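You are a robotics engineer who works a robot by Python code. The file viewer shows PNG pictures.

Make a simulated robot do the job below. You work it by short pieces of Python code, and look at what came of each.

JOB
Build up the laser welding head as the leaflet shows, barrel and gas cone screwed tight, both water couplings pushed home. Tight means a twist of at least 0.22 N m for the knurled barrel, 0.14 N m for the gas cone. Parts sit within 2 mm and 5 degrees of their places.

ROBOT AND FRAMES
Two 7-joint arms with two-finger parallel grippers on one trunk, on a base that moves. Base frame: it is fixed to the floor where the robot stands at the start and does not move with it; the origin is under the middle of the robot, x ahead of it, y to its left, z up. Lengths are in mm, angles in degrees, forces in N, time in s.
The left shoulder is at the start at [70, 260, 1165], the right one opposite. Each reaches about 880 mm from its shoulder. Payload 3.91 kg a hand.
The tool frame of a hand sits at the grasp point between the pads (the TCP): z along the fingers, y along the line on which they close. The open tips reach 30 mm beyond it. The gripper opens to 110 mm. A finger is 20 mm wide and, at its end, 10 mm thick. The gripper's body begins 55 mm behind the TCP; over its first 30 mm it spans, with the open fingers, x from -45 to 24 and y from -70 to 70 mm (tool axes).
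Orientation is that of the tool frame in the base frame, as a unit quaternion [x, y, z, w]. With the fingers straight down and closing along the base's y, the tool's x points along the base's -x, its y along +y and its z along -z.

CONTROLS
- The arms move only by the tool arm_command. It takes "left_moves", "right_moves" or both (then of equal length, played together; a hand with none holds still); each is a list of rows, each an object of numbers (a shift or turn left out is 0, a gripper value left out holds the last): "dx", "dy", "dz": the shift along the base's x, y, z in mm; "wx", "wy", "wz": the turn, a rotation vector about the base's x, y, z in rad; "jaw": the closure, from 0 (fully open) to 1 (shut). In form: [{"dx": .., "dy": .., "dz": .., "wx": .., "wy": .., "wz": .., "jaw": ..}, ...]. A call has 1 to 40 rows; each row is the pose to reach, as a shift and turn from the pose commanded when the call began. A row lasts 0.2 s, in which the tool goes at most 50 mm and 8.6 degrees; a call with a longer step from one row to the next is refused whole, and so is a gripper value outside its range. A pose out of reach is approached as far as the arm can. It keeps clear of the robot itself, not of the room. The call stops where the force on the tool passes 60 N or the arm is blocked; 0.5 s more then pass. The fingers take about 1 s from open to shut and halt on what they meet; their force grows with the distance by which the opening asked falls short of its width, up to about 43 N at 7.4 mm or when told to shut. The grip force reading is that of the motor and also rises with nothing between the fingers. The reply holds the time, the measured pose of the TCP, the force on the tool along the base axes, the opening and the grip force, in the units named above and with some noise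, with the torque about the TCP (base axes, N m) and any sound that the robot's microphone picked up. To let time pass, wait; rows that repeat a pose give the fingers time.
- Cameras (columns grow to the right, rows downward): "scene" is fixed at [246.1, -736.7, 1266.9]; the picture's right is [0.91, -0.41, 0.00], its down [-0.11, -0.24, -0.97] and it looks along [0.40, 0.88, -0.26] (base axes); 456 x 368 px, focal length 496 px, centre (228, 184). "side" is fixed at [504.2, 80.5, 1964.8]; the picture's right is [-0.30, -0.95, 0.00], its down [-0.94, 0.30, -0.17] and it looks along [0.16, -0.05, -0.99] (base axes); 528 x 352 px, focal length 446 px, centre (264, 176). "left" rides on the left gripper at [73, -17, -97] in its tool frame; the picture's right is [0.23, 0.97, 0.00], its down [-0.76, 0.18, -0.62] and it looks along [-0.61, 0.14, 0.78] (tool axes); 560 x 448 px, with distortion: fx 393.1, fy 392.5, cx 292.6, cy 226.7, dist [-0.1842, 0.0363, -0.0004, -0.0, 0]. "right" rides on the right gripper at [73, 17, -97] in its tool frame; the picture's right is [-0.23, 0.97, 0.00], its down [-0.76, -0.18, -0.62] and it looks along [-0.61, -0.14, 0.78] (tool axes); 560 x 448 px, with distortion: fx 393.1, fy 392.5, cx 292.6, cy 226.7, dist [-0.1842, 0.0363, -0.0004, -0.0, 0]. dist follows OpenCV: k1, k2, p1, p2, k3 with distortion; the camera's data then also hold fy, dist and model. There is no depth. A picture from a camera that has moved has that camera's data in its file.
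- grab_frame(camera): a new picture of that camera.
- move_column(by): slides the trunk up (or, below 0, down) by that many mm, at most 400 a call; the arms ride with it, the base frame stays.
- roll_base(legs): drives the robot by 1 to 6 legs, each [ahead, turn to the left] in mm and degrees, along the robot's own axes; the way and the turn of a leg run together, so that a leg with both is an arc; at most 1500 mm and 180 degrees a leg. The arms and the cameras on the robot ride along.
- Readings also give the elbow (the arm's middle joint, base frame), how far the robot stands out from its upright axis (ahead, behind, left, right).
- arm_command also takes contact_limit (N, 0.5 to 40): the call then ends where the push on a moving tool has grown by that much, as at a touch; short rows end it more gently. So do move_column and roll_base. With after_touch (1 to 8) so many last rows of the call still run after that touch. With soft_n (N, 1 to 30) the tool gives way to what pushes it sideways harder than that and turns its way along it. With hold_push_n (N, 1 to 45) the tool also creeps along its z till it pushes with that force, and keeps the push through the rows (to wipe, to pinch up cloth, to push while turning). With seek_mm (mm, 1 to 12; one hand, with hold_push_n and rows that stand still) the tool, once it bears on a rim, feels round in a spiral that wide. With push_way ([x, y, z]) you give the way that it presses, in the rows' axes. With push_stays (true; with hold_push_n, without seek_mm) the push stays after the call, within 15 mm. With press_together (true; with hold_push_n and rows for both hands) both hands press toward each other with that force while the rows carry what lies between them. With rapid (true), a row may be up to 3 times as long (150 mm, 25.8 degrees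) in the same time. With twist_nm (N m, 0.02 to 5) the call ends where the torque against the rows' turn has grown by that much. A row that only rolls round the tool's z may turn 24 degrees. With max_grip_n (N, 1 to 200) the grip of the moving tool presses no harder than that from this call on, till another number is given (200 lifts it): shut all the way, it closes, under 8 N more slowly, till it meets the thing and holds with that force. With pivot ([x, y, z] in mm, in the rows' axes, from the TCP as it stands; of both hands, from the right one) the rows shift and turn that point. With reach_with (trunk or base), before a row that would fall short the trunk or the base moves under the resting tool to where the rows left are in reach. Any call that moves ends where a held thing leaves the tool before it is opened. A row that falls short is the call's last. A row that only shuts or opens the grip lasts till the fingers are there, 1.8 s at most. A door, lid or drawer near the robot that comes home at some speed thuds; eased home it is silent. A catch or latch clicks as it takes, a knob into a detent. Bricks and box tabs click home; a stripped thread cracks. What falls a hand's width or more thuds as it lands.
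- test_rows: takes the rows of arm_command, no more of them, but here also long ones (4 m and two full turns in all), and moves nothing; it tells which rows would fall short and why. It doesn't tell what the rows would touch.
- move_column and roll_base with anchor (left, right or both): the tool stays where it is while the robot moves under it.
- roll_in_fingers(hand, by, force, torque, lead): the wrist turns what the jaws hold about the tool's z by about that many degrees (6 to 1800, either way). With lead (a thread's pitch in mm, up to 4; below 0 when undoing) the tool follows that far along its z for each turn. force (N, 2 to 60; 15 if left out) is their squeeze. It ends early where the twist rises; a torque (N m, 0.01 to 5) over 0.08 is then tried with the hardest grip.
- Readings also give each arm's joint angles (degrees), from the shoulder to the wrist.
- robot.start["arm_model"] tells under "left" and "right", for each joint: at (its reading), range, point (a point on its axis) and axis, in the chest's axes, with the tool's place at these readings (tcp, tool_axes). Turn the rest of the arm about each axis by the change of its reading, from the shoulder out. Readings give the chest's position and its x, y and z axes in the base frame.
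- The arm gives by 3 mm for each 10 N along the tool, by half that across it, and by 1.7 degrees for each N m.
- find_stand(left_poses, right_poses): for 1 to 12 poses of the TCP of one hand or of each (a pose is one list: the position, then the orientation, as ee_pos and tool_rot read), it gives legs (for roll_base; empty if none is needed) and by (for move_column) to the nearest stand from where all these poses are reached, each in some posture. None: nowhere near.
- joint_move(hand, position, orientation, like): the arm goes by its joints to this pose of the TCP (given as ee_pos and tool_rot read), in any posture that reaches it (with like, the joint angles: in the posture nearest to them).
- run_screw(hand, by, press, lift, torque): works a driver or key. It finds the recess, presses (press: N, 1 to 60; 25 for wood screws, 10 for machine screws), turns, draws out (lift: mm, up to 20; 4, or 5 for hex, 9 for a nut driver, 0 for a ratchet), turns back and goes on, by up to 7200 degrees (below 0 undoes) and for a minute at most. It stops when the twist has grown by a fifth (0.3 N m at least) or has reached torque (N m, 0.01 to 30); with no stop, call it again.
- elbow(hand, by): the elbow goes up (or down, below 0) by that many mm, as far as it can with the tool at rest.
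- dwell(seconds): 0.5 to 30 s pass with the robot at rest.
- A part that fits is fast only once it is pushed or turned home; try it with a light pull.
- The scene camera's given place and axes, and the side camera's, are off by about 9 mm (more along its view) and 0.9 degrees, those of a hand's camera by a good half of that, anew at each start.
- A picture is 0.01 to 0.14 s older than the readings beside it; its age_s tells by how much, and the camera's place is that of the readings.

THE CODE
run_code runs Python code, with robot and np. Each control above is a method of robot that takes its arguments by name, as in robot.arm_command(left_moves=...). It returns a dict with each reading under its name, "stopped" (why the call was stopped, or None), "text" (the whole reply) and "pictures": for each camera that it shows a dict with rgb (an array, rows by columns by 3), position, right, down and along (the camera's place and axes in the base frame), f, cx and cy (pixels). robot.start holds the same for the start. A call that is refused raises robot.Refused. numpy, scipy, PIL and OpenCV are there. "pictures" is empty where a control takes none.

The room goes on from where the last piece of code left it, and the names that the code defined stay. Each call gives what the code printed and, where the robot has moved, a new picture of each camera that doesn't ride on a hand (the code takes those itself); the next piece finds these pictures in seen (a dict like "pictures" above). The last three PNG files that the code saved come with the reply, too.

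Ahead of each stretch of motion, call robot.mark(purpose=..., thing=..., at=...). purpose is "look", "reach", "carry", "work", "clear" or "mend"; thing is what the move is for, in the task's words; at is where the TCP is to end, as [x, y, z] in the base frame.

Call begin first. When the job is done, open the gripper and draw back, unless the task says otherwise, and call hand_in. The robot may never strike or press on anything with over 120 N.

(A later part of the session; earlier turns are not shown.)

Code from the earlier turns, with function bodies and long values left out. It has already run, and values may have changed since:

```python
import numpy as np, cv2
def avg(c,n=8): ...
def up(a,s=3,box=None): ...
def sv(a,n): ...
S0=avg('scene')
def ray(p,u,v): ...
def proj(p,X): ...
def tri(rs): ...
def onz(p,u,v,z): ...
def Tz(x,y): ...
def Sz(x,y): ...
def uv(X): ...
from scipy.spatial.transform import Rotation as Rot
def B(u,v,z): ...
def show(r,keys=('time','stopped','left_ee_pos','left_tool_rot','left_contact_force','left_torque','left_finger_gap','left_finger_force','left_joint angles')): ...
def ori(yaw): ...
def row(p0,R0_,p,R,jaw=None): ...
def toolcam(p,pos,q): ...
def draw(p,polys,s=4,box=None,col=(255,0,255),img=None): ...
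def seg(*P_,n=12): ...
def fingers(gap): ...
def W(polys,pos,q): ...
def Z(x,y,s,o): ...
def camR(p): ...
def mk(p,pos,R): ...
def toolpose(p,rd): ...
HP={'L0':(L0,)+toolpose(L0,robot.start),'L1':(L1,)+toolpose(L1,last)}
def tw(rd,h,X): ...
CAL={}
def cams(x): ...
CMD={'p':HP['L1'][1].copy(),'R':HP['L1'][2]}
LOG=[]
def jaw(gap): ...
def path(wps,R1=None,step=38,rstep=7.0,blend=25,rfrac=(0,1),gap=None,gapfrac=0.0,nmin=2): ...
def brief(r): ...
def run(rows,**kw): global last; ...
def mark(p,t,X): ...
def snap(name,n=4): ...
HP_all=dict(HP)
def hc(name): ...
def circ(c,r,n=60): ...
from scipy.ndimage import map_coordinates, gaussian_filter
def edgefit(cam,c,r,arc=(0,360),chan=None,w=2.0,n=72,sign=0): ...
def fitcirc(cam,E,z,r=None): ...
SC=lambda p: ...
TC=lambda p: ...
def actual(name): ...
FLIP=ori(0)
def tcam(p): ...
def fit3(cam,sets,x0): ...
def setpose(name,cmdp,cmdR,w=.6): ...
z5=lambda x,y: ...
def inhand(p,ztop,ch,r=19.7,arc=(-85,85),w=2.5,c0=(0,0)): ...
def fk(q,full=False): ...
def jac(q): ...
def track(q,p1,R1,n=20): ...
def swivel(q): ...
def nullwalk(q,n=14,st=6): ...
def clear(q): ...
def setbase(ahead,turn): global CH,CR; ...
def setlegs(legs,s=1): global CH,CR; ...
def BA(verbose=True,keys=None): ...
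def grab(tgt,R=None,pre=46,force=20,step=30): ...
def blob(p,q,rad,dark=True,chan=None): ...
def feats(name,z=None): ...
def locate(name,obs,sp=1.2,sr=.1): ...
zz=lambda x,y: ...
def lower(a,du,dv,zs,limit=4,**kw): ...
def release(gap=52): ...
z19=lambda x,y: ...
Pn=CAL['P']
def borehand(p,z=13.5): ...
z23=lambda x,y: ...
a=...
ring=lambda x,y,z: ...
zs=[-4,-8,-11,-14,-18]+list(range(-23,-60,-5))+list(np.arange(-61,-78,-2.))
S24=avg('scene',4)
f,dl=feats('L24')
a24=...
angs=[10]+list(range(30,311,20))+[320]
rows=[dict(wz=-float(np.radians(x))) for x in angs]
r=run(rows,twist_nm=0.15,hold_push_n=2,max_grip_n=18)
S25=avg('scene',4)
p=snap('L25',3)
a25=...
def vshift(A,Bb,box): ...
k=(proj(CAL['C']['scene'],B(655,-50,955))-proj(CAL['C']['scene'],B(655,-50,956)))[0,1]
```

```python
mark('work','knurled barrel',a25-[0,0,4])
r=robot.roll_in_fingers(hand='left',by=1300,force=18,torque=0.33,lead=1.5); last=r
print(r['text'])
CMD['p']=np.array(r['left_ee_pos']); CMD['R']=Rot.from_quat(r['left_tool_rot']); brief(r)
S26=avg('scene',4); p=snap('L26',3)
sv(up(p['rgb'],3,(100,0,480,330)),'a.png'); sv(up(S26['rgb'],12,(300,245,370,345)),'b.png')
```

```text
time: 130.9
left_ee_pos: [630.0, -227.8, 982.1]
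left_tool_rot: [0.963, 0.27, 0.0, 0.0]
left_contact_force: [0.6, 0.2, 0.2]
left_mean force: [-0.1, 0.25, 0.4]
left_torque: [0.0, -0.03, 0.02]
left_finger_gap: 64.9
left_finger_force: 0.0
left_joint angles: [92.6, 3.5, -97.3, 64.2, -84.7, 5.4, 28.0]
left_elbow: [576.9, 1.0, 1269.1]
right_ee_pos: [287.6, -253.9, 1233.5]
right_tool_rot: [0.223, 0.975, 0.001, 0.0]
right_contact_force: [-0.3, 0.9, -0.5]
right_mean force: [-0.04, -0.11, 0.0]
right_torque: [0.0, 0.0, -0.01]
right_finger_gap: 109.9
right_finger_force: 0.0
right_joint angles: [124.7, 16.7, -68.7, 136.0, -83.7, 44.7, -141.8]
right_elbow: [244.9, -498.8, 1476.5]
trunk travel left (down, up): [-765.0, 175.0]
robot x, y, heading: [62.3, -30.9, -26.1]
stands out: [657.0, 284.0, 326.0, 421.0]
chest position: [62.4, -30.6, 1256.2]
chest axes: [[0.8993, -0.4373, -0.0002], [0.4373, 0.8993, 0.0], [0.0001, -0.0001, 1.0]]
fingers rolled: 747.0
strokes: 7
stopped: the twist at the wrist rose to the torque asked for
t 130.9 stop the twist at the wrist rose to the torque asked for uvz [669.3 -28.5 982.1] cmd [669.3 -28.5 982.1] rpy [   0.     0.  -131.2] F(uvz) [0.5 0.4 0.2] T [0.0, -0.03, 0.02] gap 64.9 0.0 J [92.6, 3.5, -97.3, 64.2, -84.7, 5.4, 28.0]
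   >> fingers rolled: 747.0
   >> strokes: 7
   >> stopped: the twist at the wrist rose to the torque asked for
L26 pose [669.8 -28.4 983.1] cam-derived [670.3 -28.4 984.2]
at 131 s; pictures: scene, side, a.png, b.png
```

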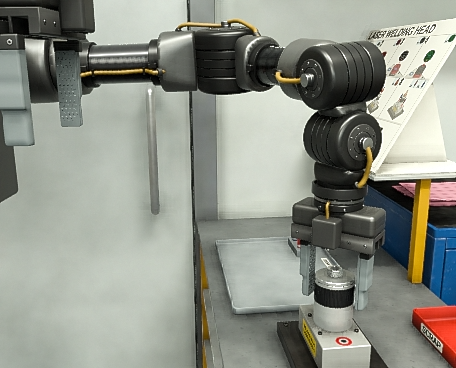

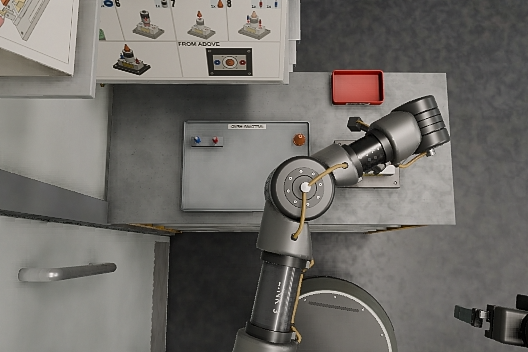

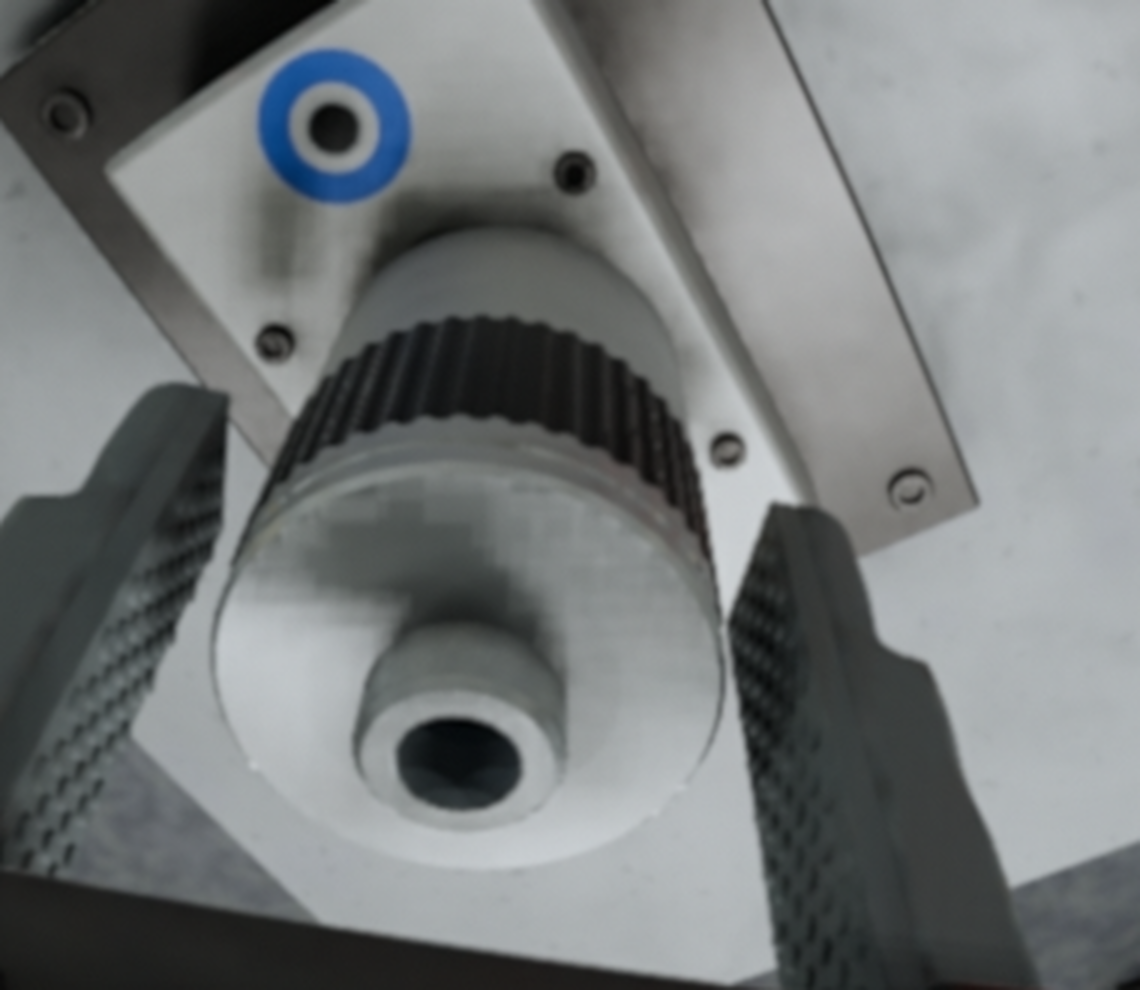

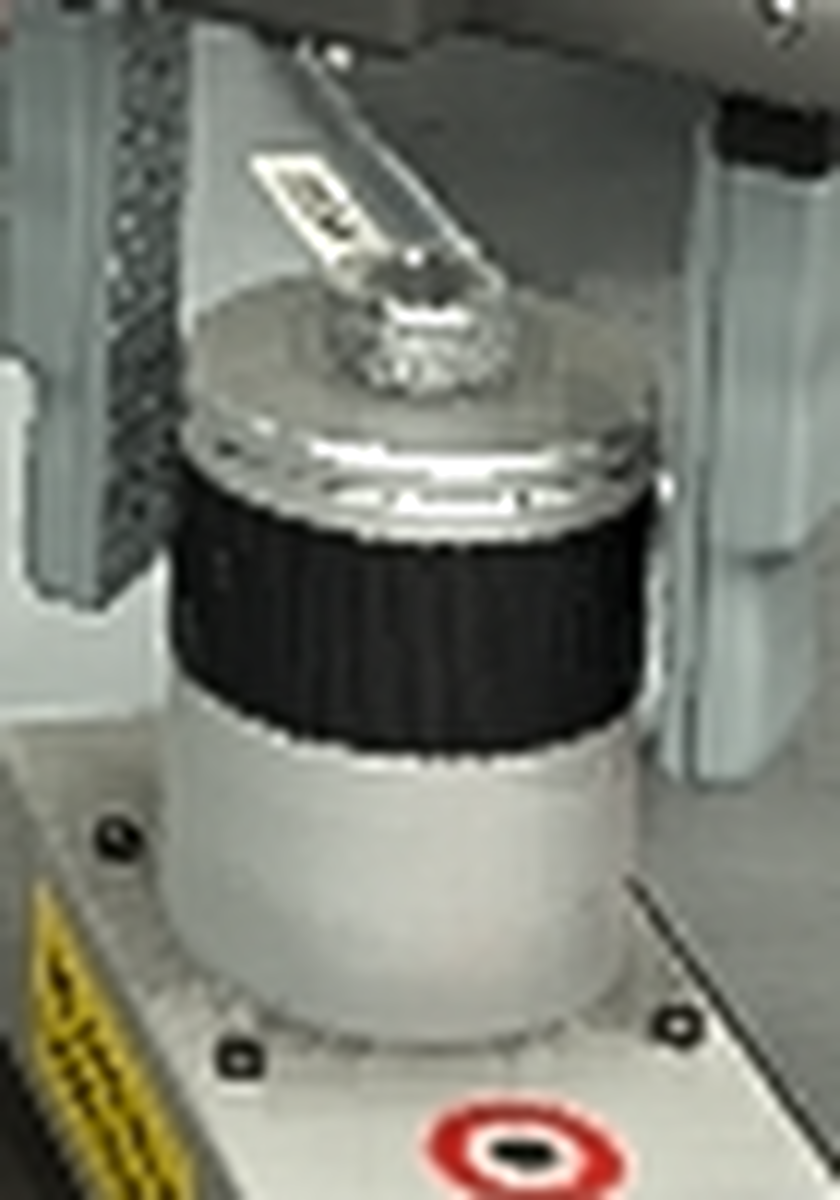

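```python
z26=lambda x,y:Z(x,y,3,(100,0))
f,dl=feats('L26')
ob26=[('blueport',f['blueport'],.25),('sA',z26(575,172),.4),('sB',z26(728,450),.4),('sD',z26(275,344),.5),('ps2',z26(67,114),.7),('ps1',z26(910,489),.7),('bc4',z26(106,172),1.2)]
a26,Ra=locate('L26',ob26)
C=hc('L26'); E=edgefit(C,B(669.1,-28.3,997.3),5.9,(0,360),(1,1,1),2)
for z in(996,997,998): c,rr,sd=fitcirc(C,E,z); print('bore',uv(c).round(2),rr.round(2),sd.round(2))
for box in((317,296,327,310),(317,280,327,293)): c_,s_=vshift(S24,S26,box); print(c_,s_,s_/k,'mm')
T=Pn['conetip']; prof=[(0,3.5),(-32,15),(-43.7,15)]
cs=[circ(T+[0,0,z],r_) for z,r_ in prof]
sv(np.hstack([draw(hc('L17'),cs,8,(0,160,95,260)),up(HP['L17'][0]['rgb'],8,(0,160,95,260))]),'a.png')
sv(np.hstack([draw(hc('L2'),cs,8,(160,170,240,260)),up(HP['L2'][0]['rgb'],8,(160,170,240,260))]),'b.png')
sv(np.hstack([draw(SC(S0),cs,20,(320,268,352,308)),up(S0['rgb'],20,(320,268,352,308))]),'c.png')
```

```text
port [ 0.19 -0.46  0.  ] 10.19 0.03
L26 located [642.4  -17.44 992.78] rot [ 4.000e-02  3.000e-02 -4.342e+01] res [[-0.0, 2.0], [-47.2, 53.1], [-0.4, -10.8], [83.4, -113.2], [79.4, -121.9], [-13.9, 1.2], [63.6, -96.8]]
bore [669.44 -29.27 996.  ] 5.87 1.06
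bore [669.95 -29.01 997.  ] 5.8 1.05
bore [670.46 -28.75 998.  ] 5.74 1.03
-0.9824355773361738 3.100000000000005 4.46471889548018 mm
-0.9487167637042613 3.260000000000005 4.695155999763028 mm
at 131 s; pictures: a.png, b.png, c.png
```

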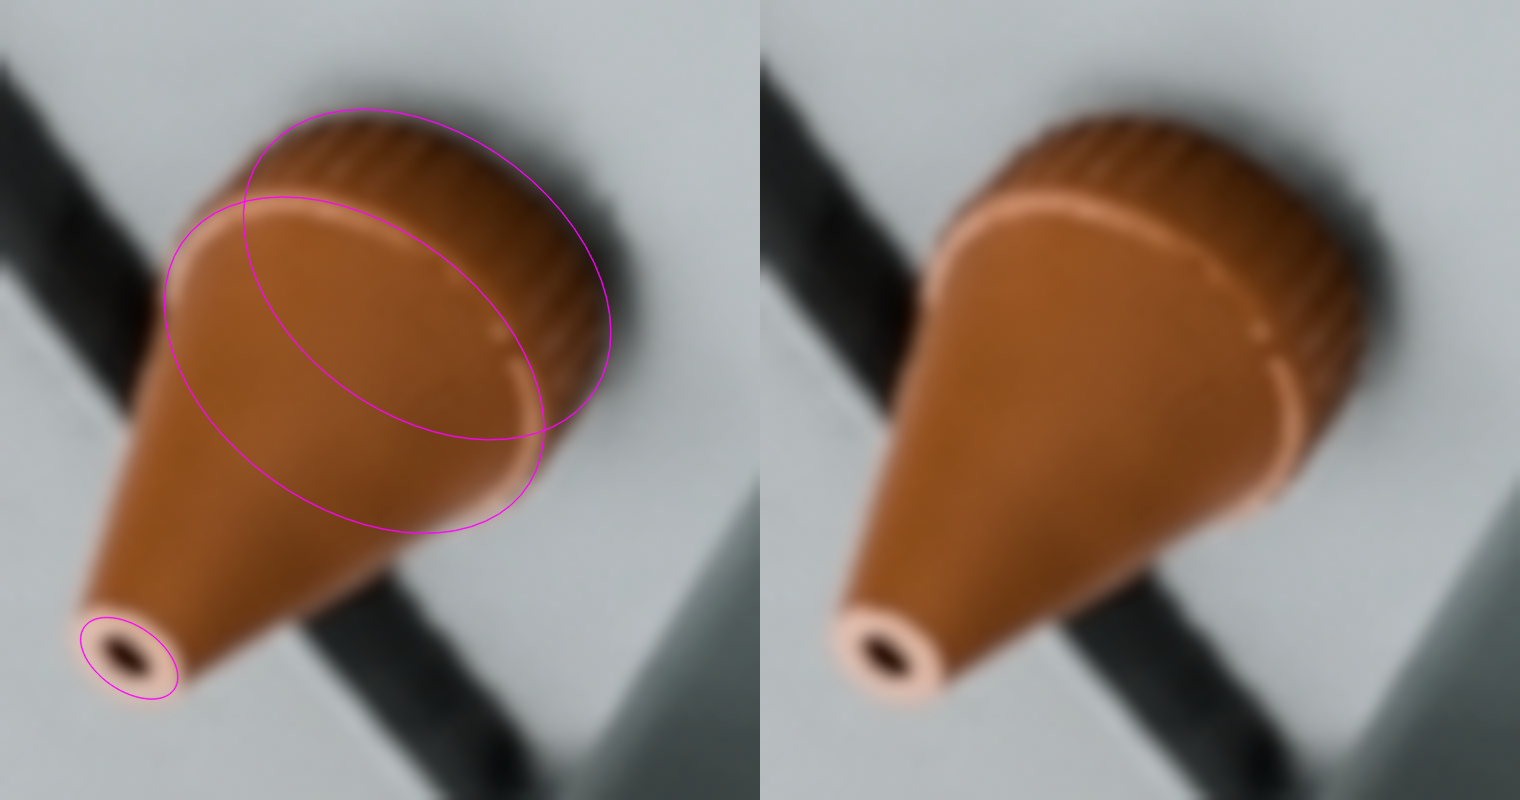

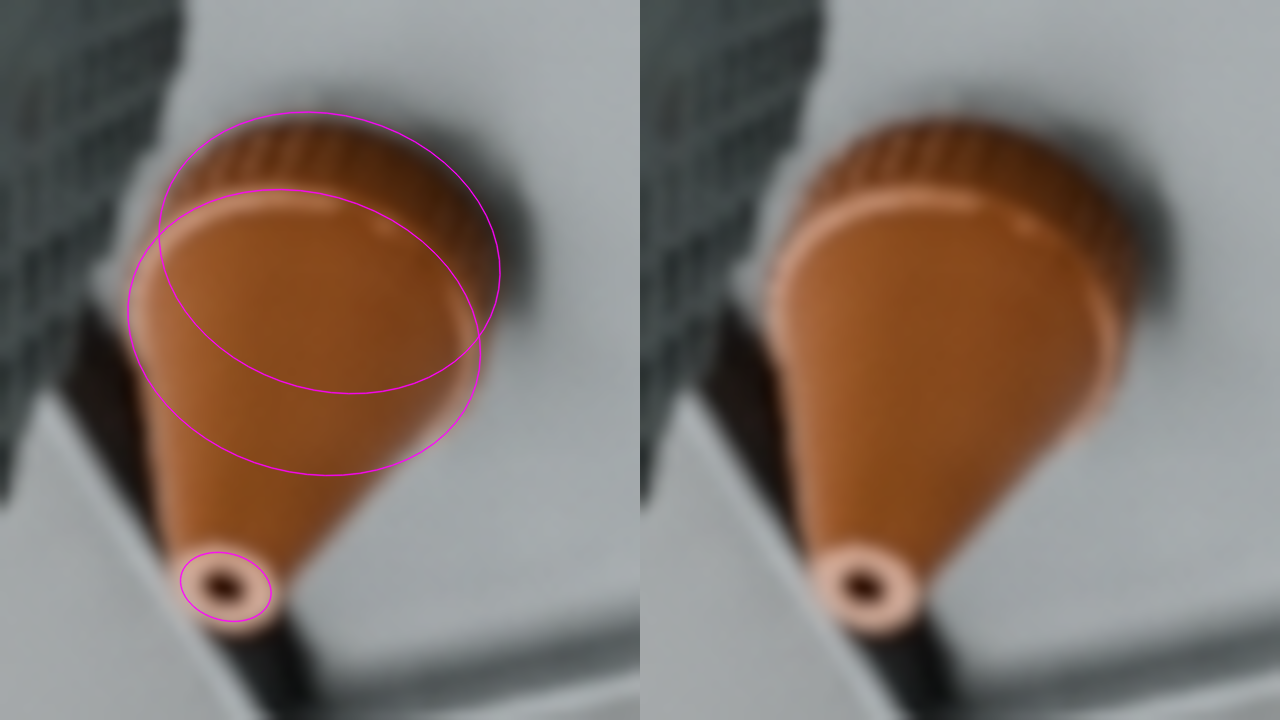

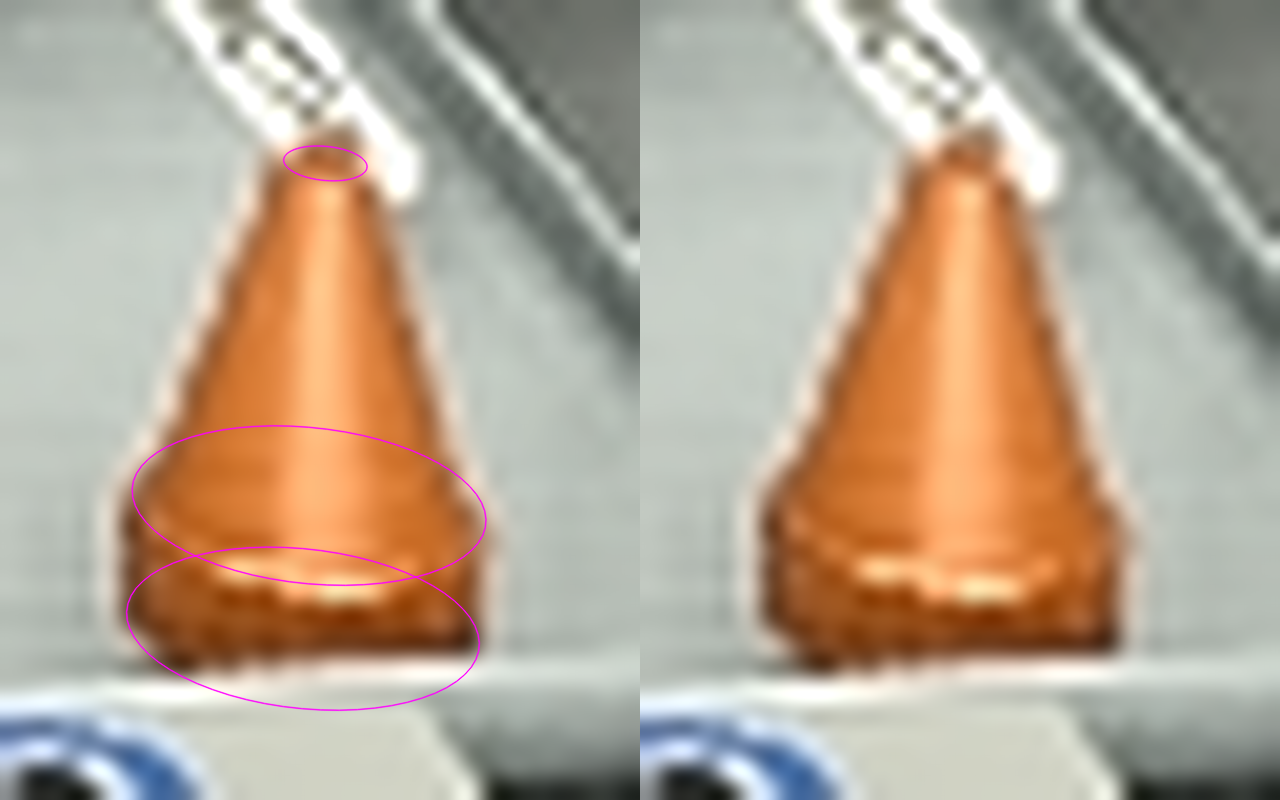

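```python
del CAL['C']['L26']
C=hc('L26')
for k_ in('sA','sB','sC','sD','ps1','ps2','bc3','bc4'): print(k_,((proj(C,Pn[k_])[0]-[100,0]+.5)*3).round())
ob26=[('blueport',f['blueport'],.25),('sA',z26(275,344),.4),('sD',z26(575,172),.4),('sC',z26(728,450),.5),('bc3',z26(106,172),1.2)]
a26,Ra26=locate('L26',ob26)
C=hc('L26'); E=edgefit(C,B(669.1,-28.3,997.3),5.9,(0,360),(1,1,1),2)
for z in(996,997,998,999): c,rr,sd=fitcirc(C,E,z); print('bore',uv(c).round(2),rr.round(2),sd.round(2))
assert np.linalg.norm(a26-CMD['p'])<3
CMD['p']=a26.copy(); CMD['R']=Rot.concatenate([Ra26,CMD['R']]).mean()
T=Pn['conetip']
rows=path([a26+[0,0,70],B(722,110,1020),np.r_[T[:2],952]],ori(-90),blend=35,step=42,gap=43,gapfrac=.3,rfrac=(.15,.9))
print(robot.test_rows(left_moves=rows)['text'])
```

```text
sA [274. 341.]
sB [449. 579.]
sC [725. 450.]
sD [571. 173.]
ps1 [489. 672.]
ps2 [ 567. -221.]
bc3 [100. 165.]
bc4 [487. -87.]
L26 located [669.36 -28.04 982.74] rot [-0.02 -0.02 -0.08] res [[0.0, -0.1], [0.4, -0.4], [-0.3, 0.7], [0.0, 0.5], [-1.3, -1.8]]
bore [668.02 -29.2  996.  ] 5.98 0.06
bore [668.59 -28.46 997.  ] 5.91 0.06
bore [669.16 -27.72 998.  ] 5.84 0.06
bore [669.73 -26.97 999.  ] 5.76 0.06
every row is in reach
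at 131 s; pictures: scene, side
```

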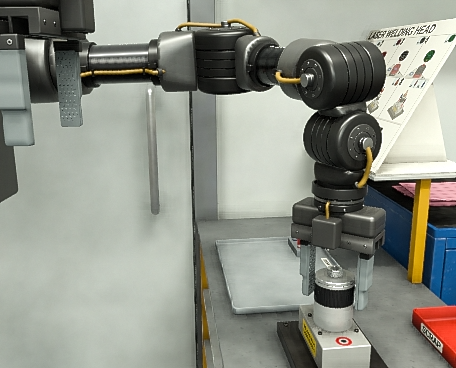

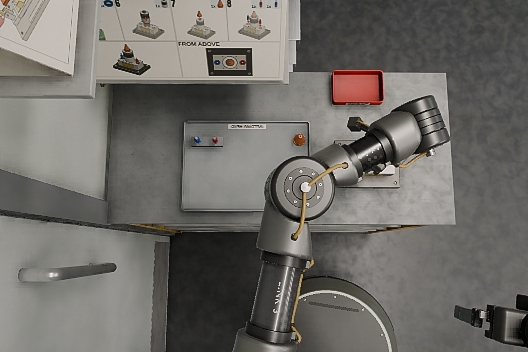

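```python
mark('reach','gas cone',np.r_[T[:2],895])
r=run(rows); print(uv(np.array(r['left_elbow'])))
p=snap('L27',4); S27=avg('scene',3)
setpose('L27',LOG[-1][0],LOG[-1][1],.5); C=hc('L27')
prof=[(0,4.2),(-32.7,15),(-43.7,15)]
sv(draw(C,[circ(T+[0,0,z],r_) for z,r_ in prof],5,(170,50,380,260)),'a.png')
q=blob(p,proj(C,T)[0],5); print(q,uv(onz(C,*q,T[2])),uv(HP_all['L27'][1]))
```

```text
t 133.8 stop None uvz [730.8 139.1 952.1] cmd [731.  139.2 952. ] rpy [ -0.2  -0.1 -90.2] F(uvz) [-0.   1.   0.5] T [-0.01, 0.01, -0.01] gap 42.6 0.0 J [97.8, 19.1, -119.8, 67.3, -67.1, 17.2, 58.0]
   >> left joints allow a turn about the tool's z of: [240.0, -120.0]
[ 550.42572914  277.52557847 1293.6       ]
L27 pose [730.8 138.8 952.1] cam-derived [730.9 138.5 952.1]
[266.41517457 149.99485101] [730.82358698 139.32758757 905.85206869] [730.91049346 139.01211083 952.04069888]
at 134 s; pictures: scene, side, a.png
```

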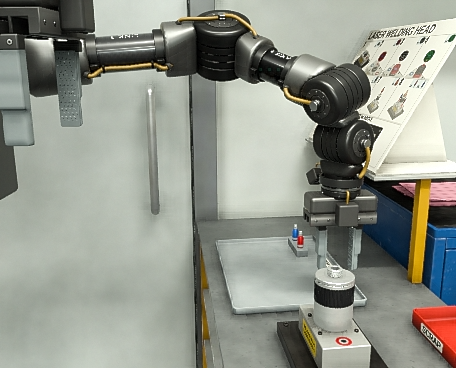

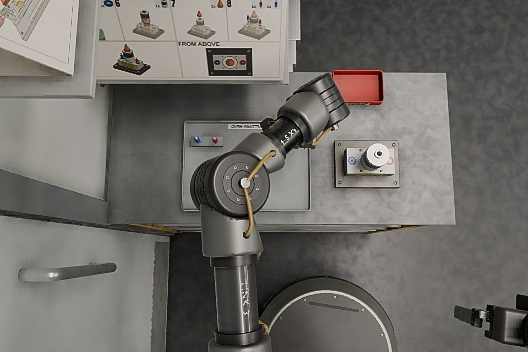

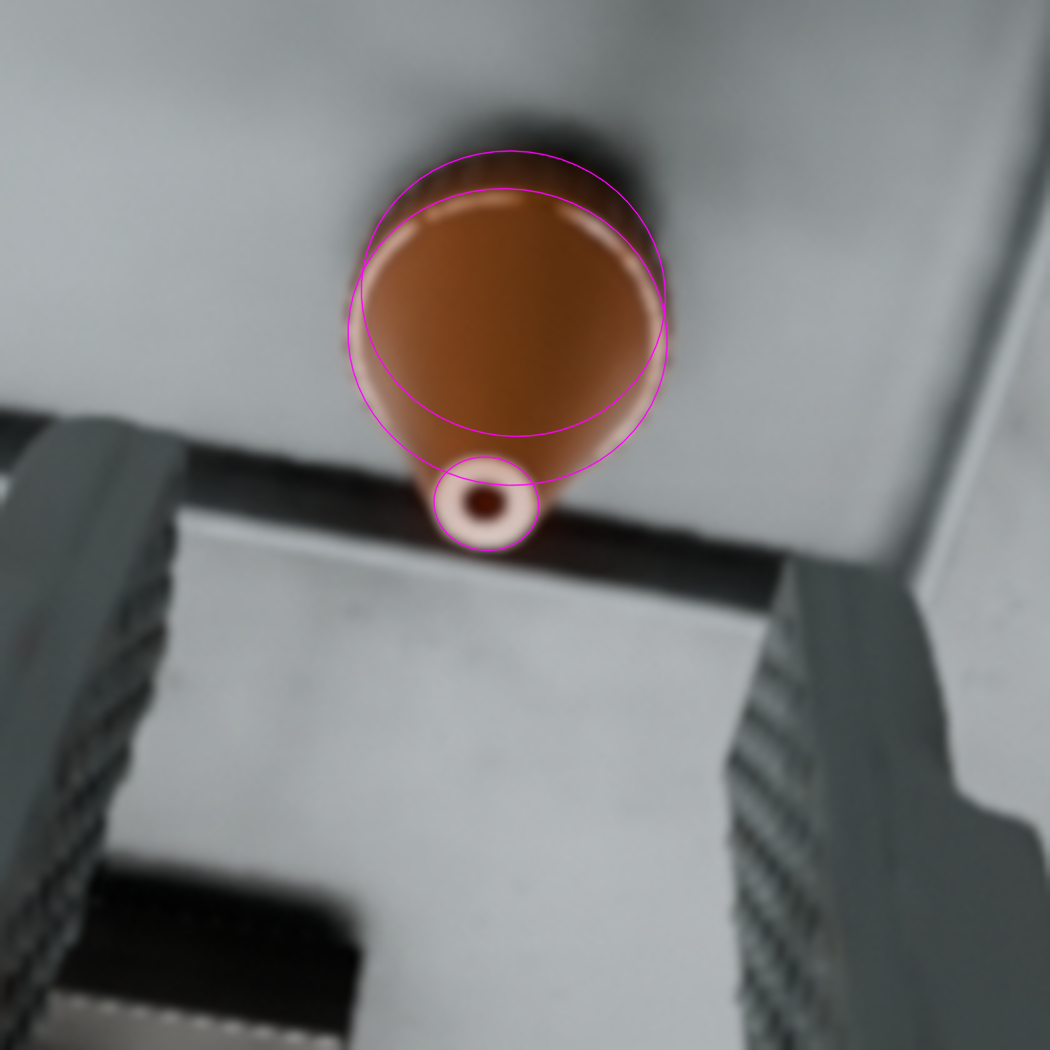

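```python
dlt=onz(C,*q,T[2])-HP_all['L27'][1]
r=grab(np.r_[CMD['p'][:2]+dlt[:2],895.0],ori(-90),force=20)
assert 27<r['left_finger_gap']<31.5 and not r['stopped']
p=snap('L28',3)
def conehand(p,z=11):
    Ct=tcam(p); q=blob(p,proj(Ct,B(0,0,z))[0],8)
    print('tip in hand',[uv(onz(Ct,*q,zz_)).round(2).tolist() for zz_ in(z-1,z,z+1)]); return q
conehand(p)
sv(draw(tcam(p),[circ(B(0,0,11+z),r_) for z,r_ in prof],4,(130,70,430,330)),'c.png')
mark('carry','gas cone',B(668.9,-28.2,1025))
rows=path([np.r_[CMD['p'][:2],965],B(692,50,1060),B(668.9,-28.2,1062),B(668.9,-28.2,1040)],ori(-12),blend=40,step=42,rfrac=(.15,.92))
print(robot.test_rows(left_moves=rows)['text'])
r=run(rows)
p=snap('L29',4); S29=avg('scene',4)
setpose('L29',LOG[-1][0],LOG[-1][1],.5); f,dl=feats('L29'); conehand(p)
sv(draw(hc('L29'),[circ(Pn['blueport'],10.15),circ(Pn['sA'],2.7),circ(Pn['sB'],2.7)],4,(130,0,430,290)),'a.png')
sv(up(S29['rgb'],10,(295,205,375,345)),'b.png')
```

```text
t 136.1 stop None uvz [730.5 138.1 894.7] cmd [730.9 139.5 895. ] rpy [ -0.2  -0.1 -90.2] F(uvz) [-0.5 -0.6  1.1] T [-0.01, 0.05, 0.01] gap 29.1 17.2 J [91.6, 17.9, -120.5, 63.0, -63.3, 14.7, 56.4]
   >> left joints allow a turn about the tool's z of: [240.0, -130.0]
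L28 pose [731.3 138.5 895.5] cam-derived [732.  138.9 896.3]
tip in hand [[1.22, -0.16, 10.0], [0.33, -0.22, 11.0], [-0.56, -0.28, 12.0]]
every row is in reach
t 140.3 stop None uvz [ 669.   -30.2 1040.3] cmd [ 668.9  -28.2 1040. ] rpy [  0.1  -0.  -12.1] F(uvz) [-0.1  0.4 -0.5] T [0.01, -0.02, -0.01] gap 29.0 16.7 J [106.5, 2.1, -113.4, 70.8, -74.0, 22.9, 154.9]
   >> left joints allow a turn about the tool's z of: [350.0, -20.0]
L29 pose [ 668.9  -29.5 1040.7] cam-derived [ 668.8  -28.9 1041.1]
port [1.31 0.05 0.  ] 10.09 0.05
tip in hand [[1.31, -0.15, 10.0], [0.42, -0.21, 11.0], [-0.48, -0.26, 12.0]]
at 140 s; pictures: scene, side, c.png, a.png, b.png
```

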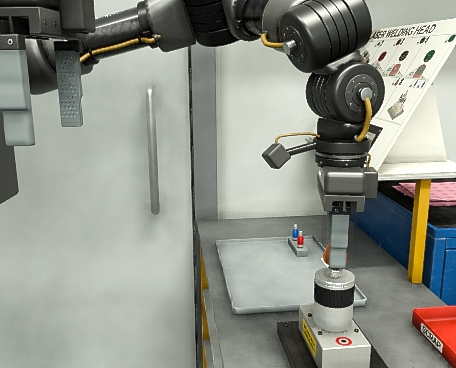

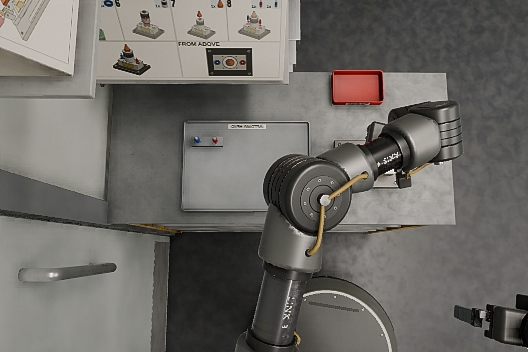

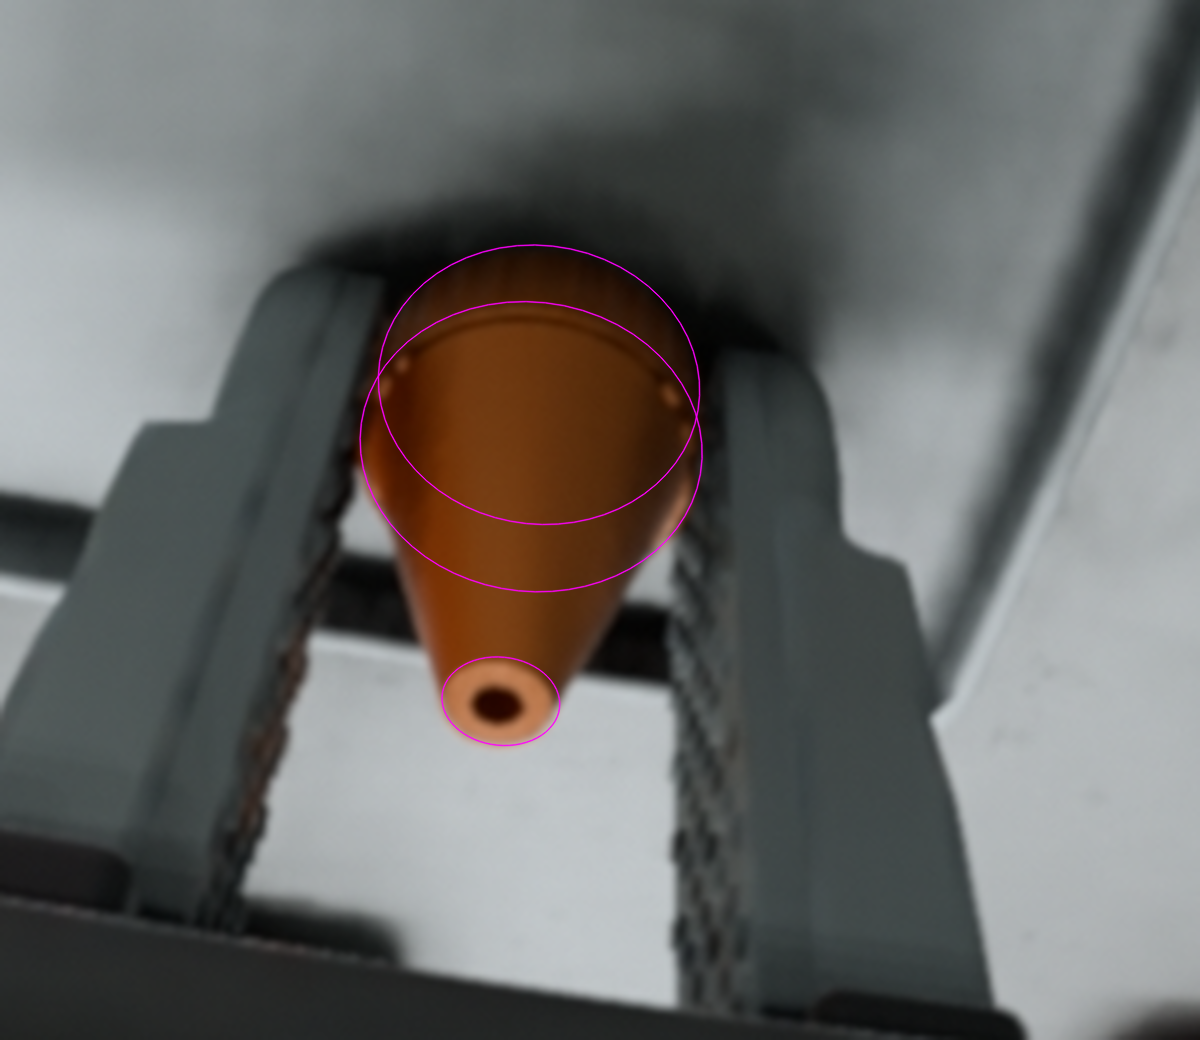

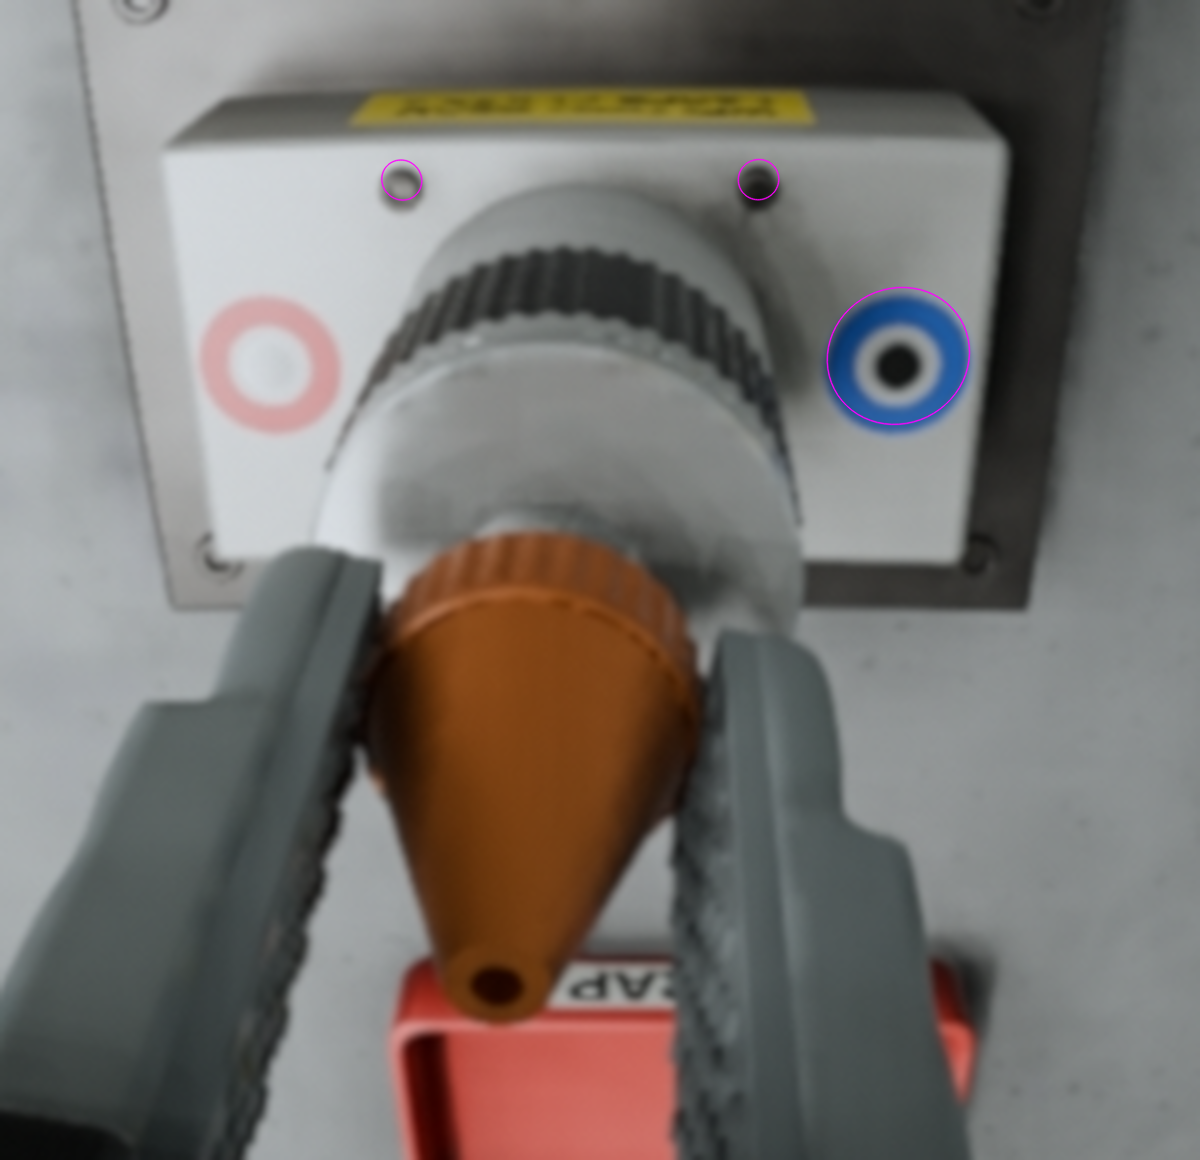

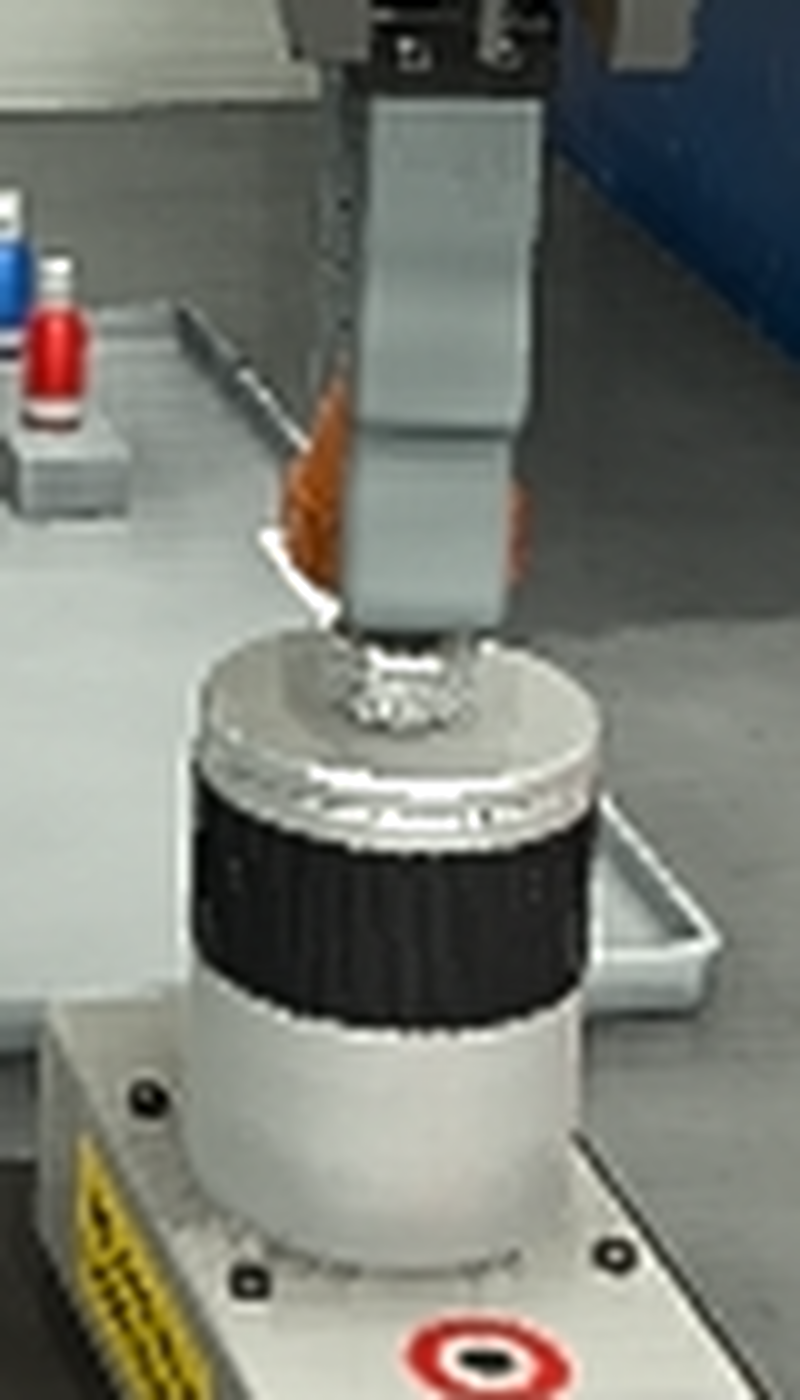

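```python
a,Ra=locate('L29',[('blueport',f['blueport'],.2),('sA',z23(759,187),.4),('sB',z23(402,188),.4),('bc3',z23(1011,150),1),('bodycorner',z23(162,153),1),('redport',z23(271,365),.3),('bc4',z23(964,562),1),('bodycorner2',z23(215,558),1)])
ring=lambda x,y,z: a+(Ra*FLIP.inv()).apply(B(x,y,z))
dd=uv(B(668.85,-28.45,0)-ring(.4,-.25,-33)); print(dd)
assert np.hypot(*dd[:2])<2
r=lower(a,dd[0],dd[1],(-3.5,-7,-9,-11,-12.5,-14,-15.5,-17,-18.5,-20),limit=4)
p=snap('L30',3); S30=avg('scene',4)
setpose('L30',LOG[-1][0],LOG[-1][1],.5); f,dl=feats('L30'); conehand(p)
sv(up(p['rgb'],4,(130,0,430,290)),'a.png'); sv(up(S30['rgb'],10,(295,205,375,345)),'b.png')
```

```text
L29 located [ 667.87  -28.9  1039.88] rot [0.   0.02 0.02] res [[0.1, -0.1], [-0.2, 0.3], [-0.1, 0.1], [-0.3, -0.4], [0.7, -1.2], [-0.1, 0.1], [-1.4, -0.5], [0.6, -0.4]]
[ 6.61012730e-01  7.47456309e-01 -1.00687656e+03]
t 142.8 stop stopped in row 10 (left hand): the force on the tool changed by as much as was asked; the commanded pose now lies on the row's line, as far along as the tool got uvz [ 669.5  -29.6 1023.9] cmd [ 669.5  -29.6 1023.9] rpy [  0.1  -0.  -12.1] F(uvz) [-0.7 -1.   0.4] T [-0.02, 0.02, -0.02] gap 29.0 17.0 J [104.8, 2.1, -114.7, 70.8, -71.9, 21.8, 155.3]
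   >> left joints allow a turn about the tool's z of: [350.0, -20.0]
   >> stopped in row 10 (left hand): the force on the tool changed by as much as was asked; the commanded pose now lies on the row's line, as far along as the tool got
L30 pose [ 669.4  -28.8 1024.1] cam-derived [ 669.3  -28.1 1024.4]
port [ 0.33 -0.08  0.  ] 10.13 0.03
tip in hand [[0.92, -0.12, 10.0], [0.03, -0.18, 11.0], [-0.86, -0.24, 12.0]]
at 143 s; pictures: scene, side, a.png, b.png
```

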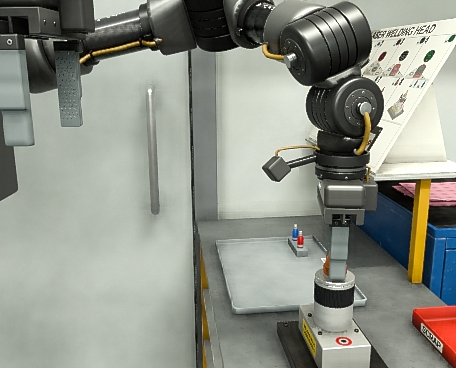

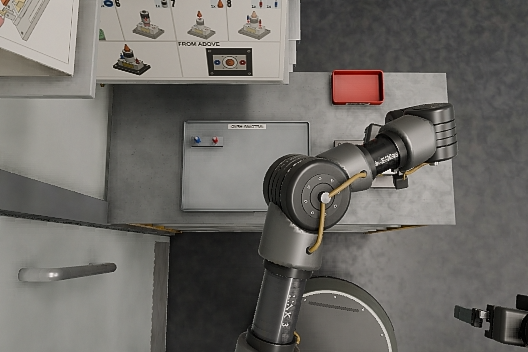

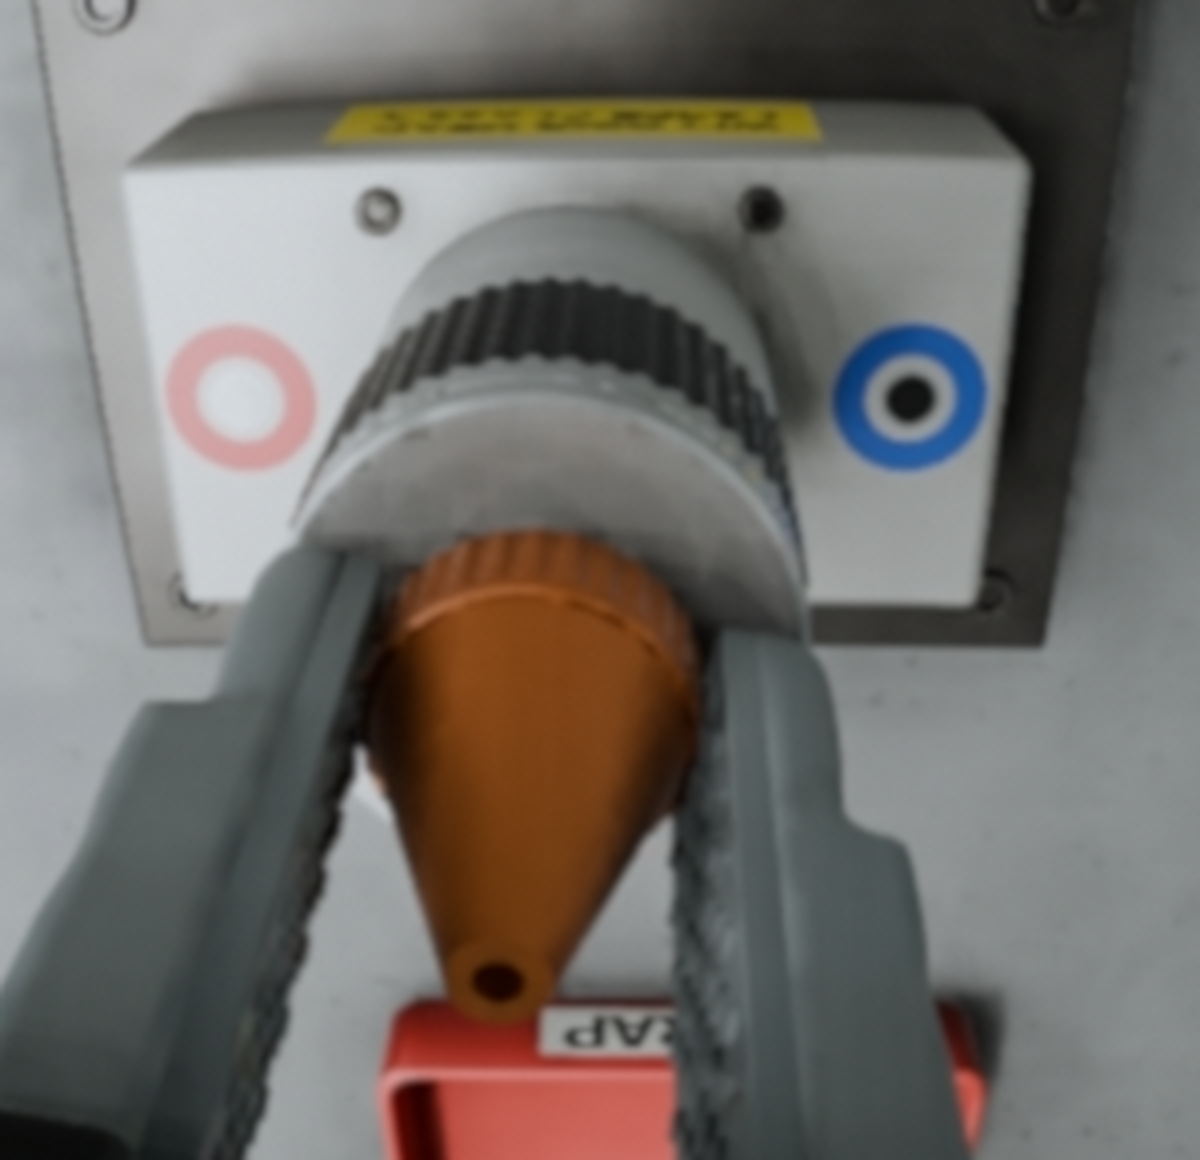

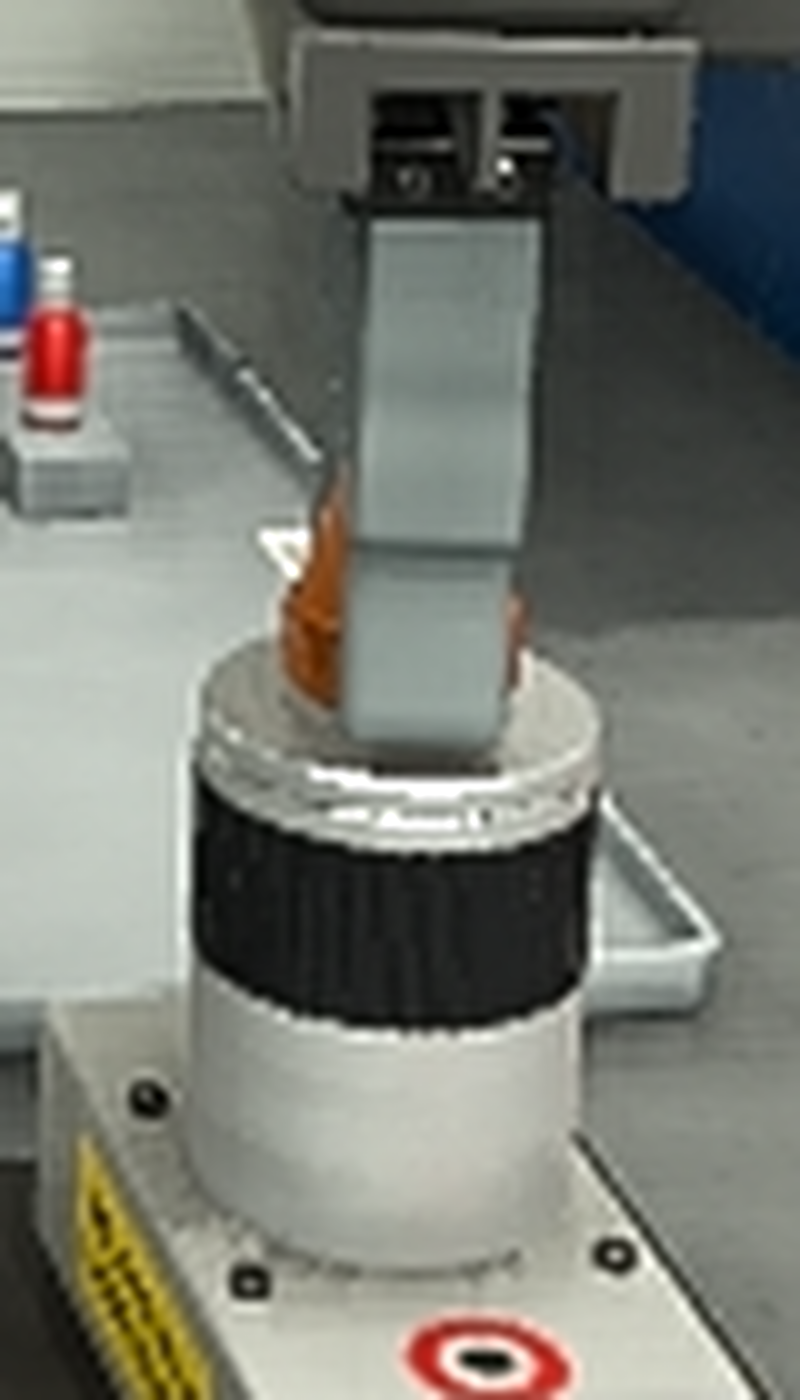

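```python
a30,Ra=locate('L30',[('blueport',f['blueport'],.2),('sA',z23(763,209),.4),('sB',z23(379,211),.4),('bc3',z23(1031,169),1),('bodycorner',z23(122,172),1),('redport',z23(242,398),.3),('ps1',z23(106,4),1)])
angs=[10]+list(range(30,291,20))+[300]
rows=[dict(wz=-float(np.radians(x))) for x in angs]
print(robot.test_rows(left_moves=rows)['text'])
mark('work','gas cone',a30-[0,0,1.5])
r=run(rows,twist_nm=0.1,hold_push_n=2,max_grip_n=14)
S31=avg('scene',4); p=snap('L31',3); conehand(p)
sv(up(p['rgb'],4,(130,0,430,290)),'a.png'); sv(up(S31['rgb'],10,(295,205,375,345)),'b.png')
```

```text
L30 located [ 668.75  -28.42 1023.97] rot [-0.01  0.01  0.04] res [[0.1, -0.1], [-0.4, 0.3], [0.1, -0.0], [-0.0, -0.3], [1.1, -0.9], [-0.1, 0.2], [-0.4, -0.2]]
every row is in reach
t 146.5 stop None uvz [ 669.5  -28.2 1023.6] cmd [ 669.5  -28.2 1023.6] rpy [-0.   0.2 47.7] F(uvz) [-1.4  0.4 -0.2] T [0.02, 0.03, 0.05] gap 29.0 16.6 J [118.6, -6.8, -147.8, 79.9, -31.7, 37.2, -122.1]
   >> left joints allow a turn about the tool's z of: [50.0, -320.0]
L31 pose [ 669.5  -27.8 1023.4] cam-derived [ 669.5  -27.3 1023.3]
tip in hand [[0.95, -0.15, 10.0], [0.07, -0.21, 11.0], [-0.82, -0.27, 12.0]]
at 146 s; pictures: scene, side, a.png, b.png
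```

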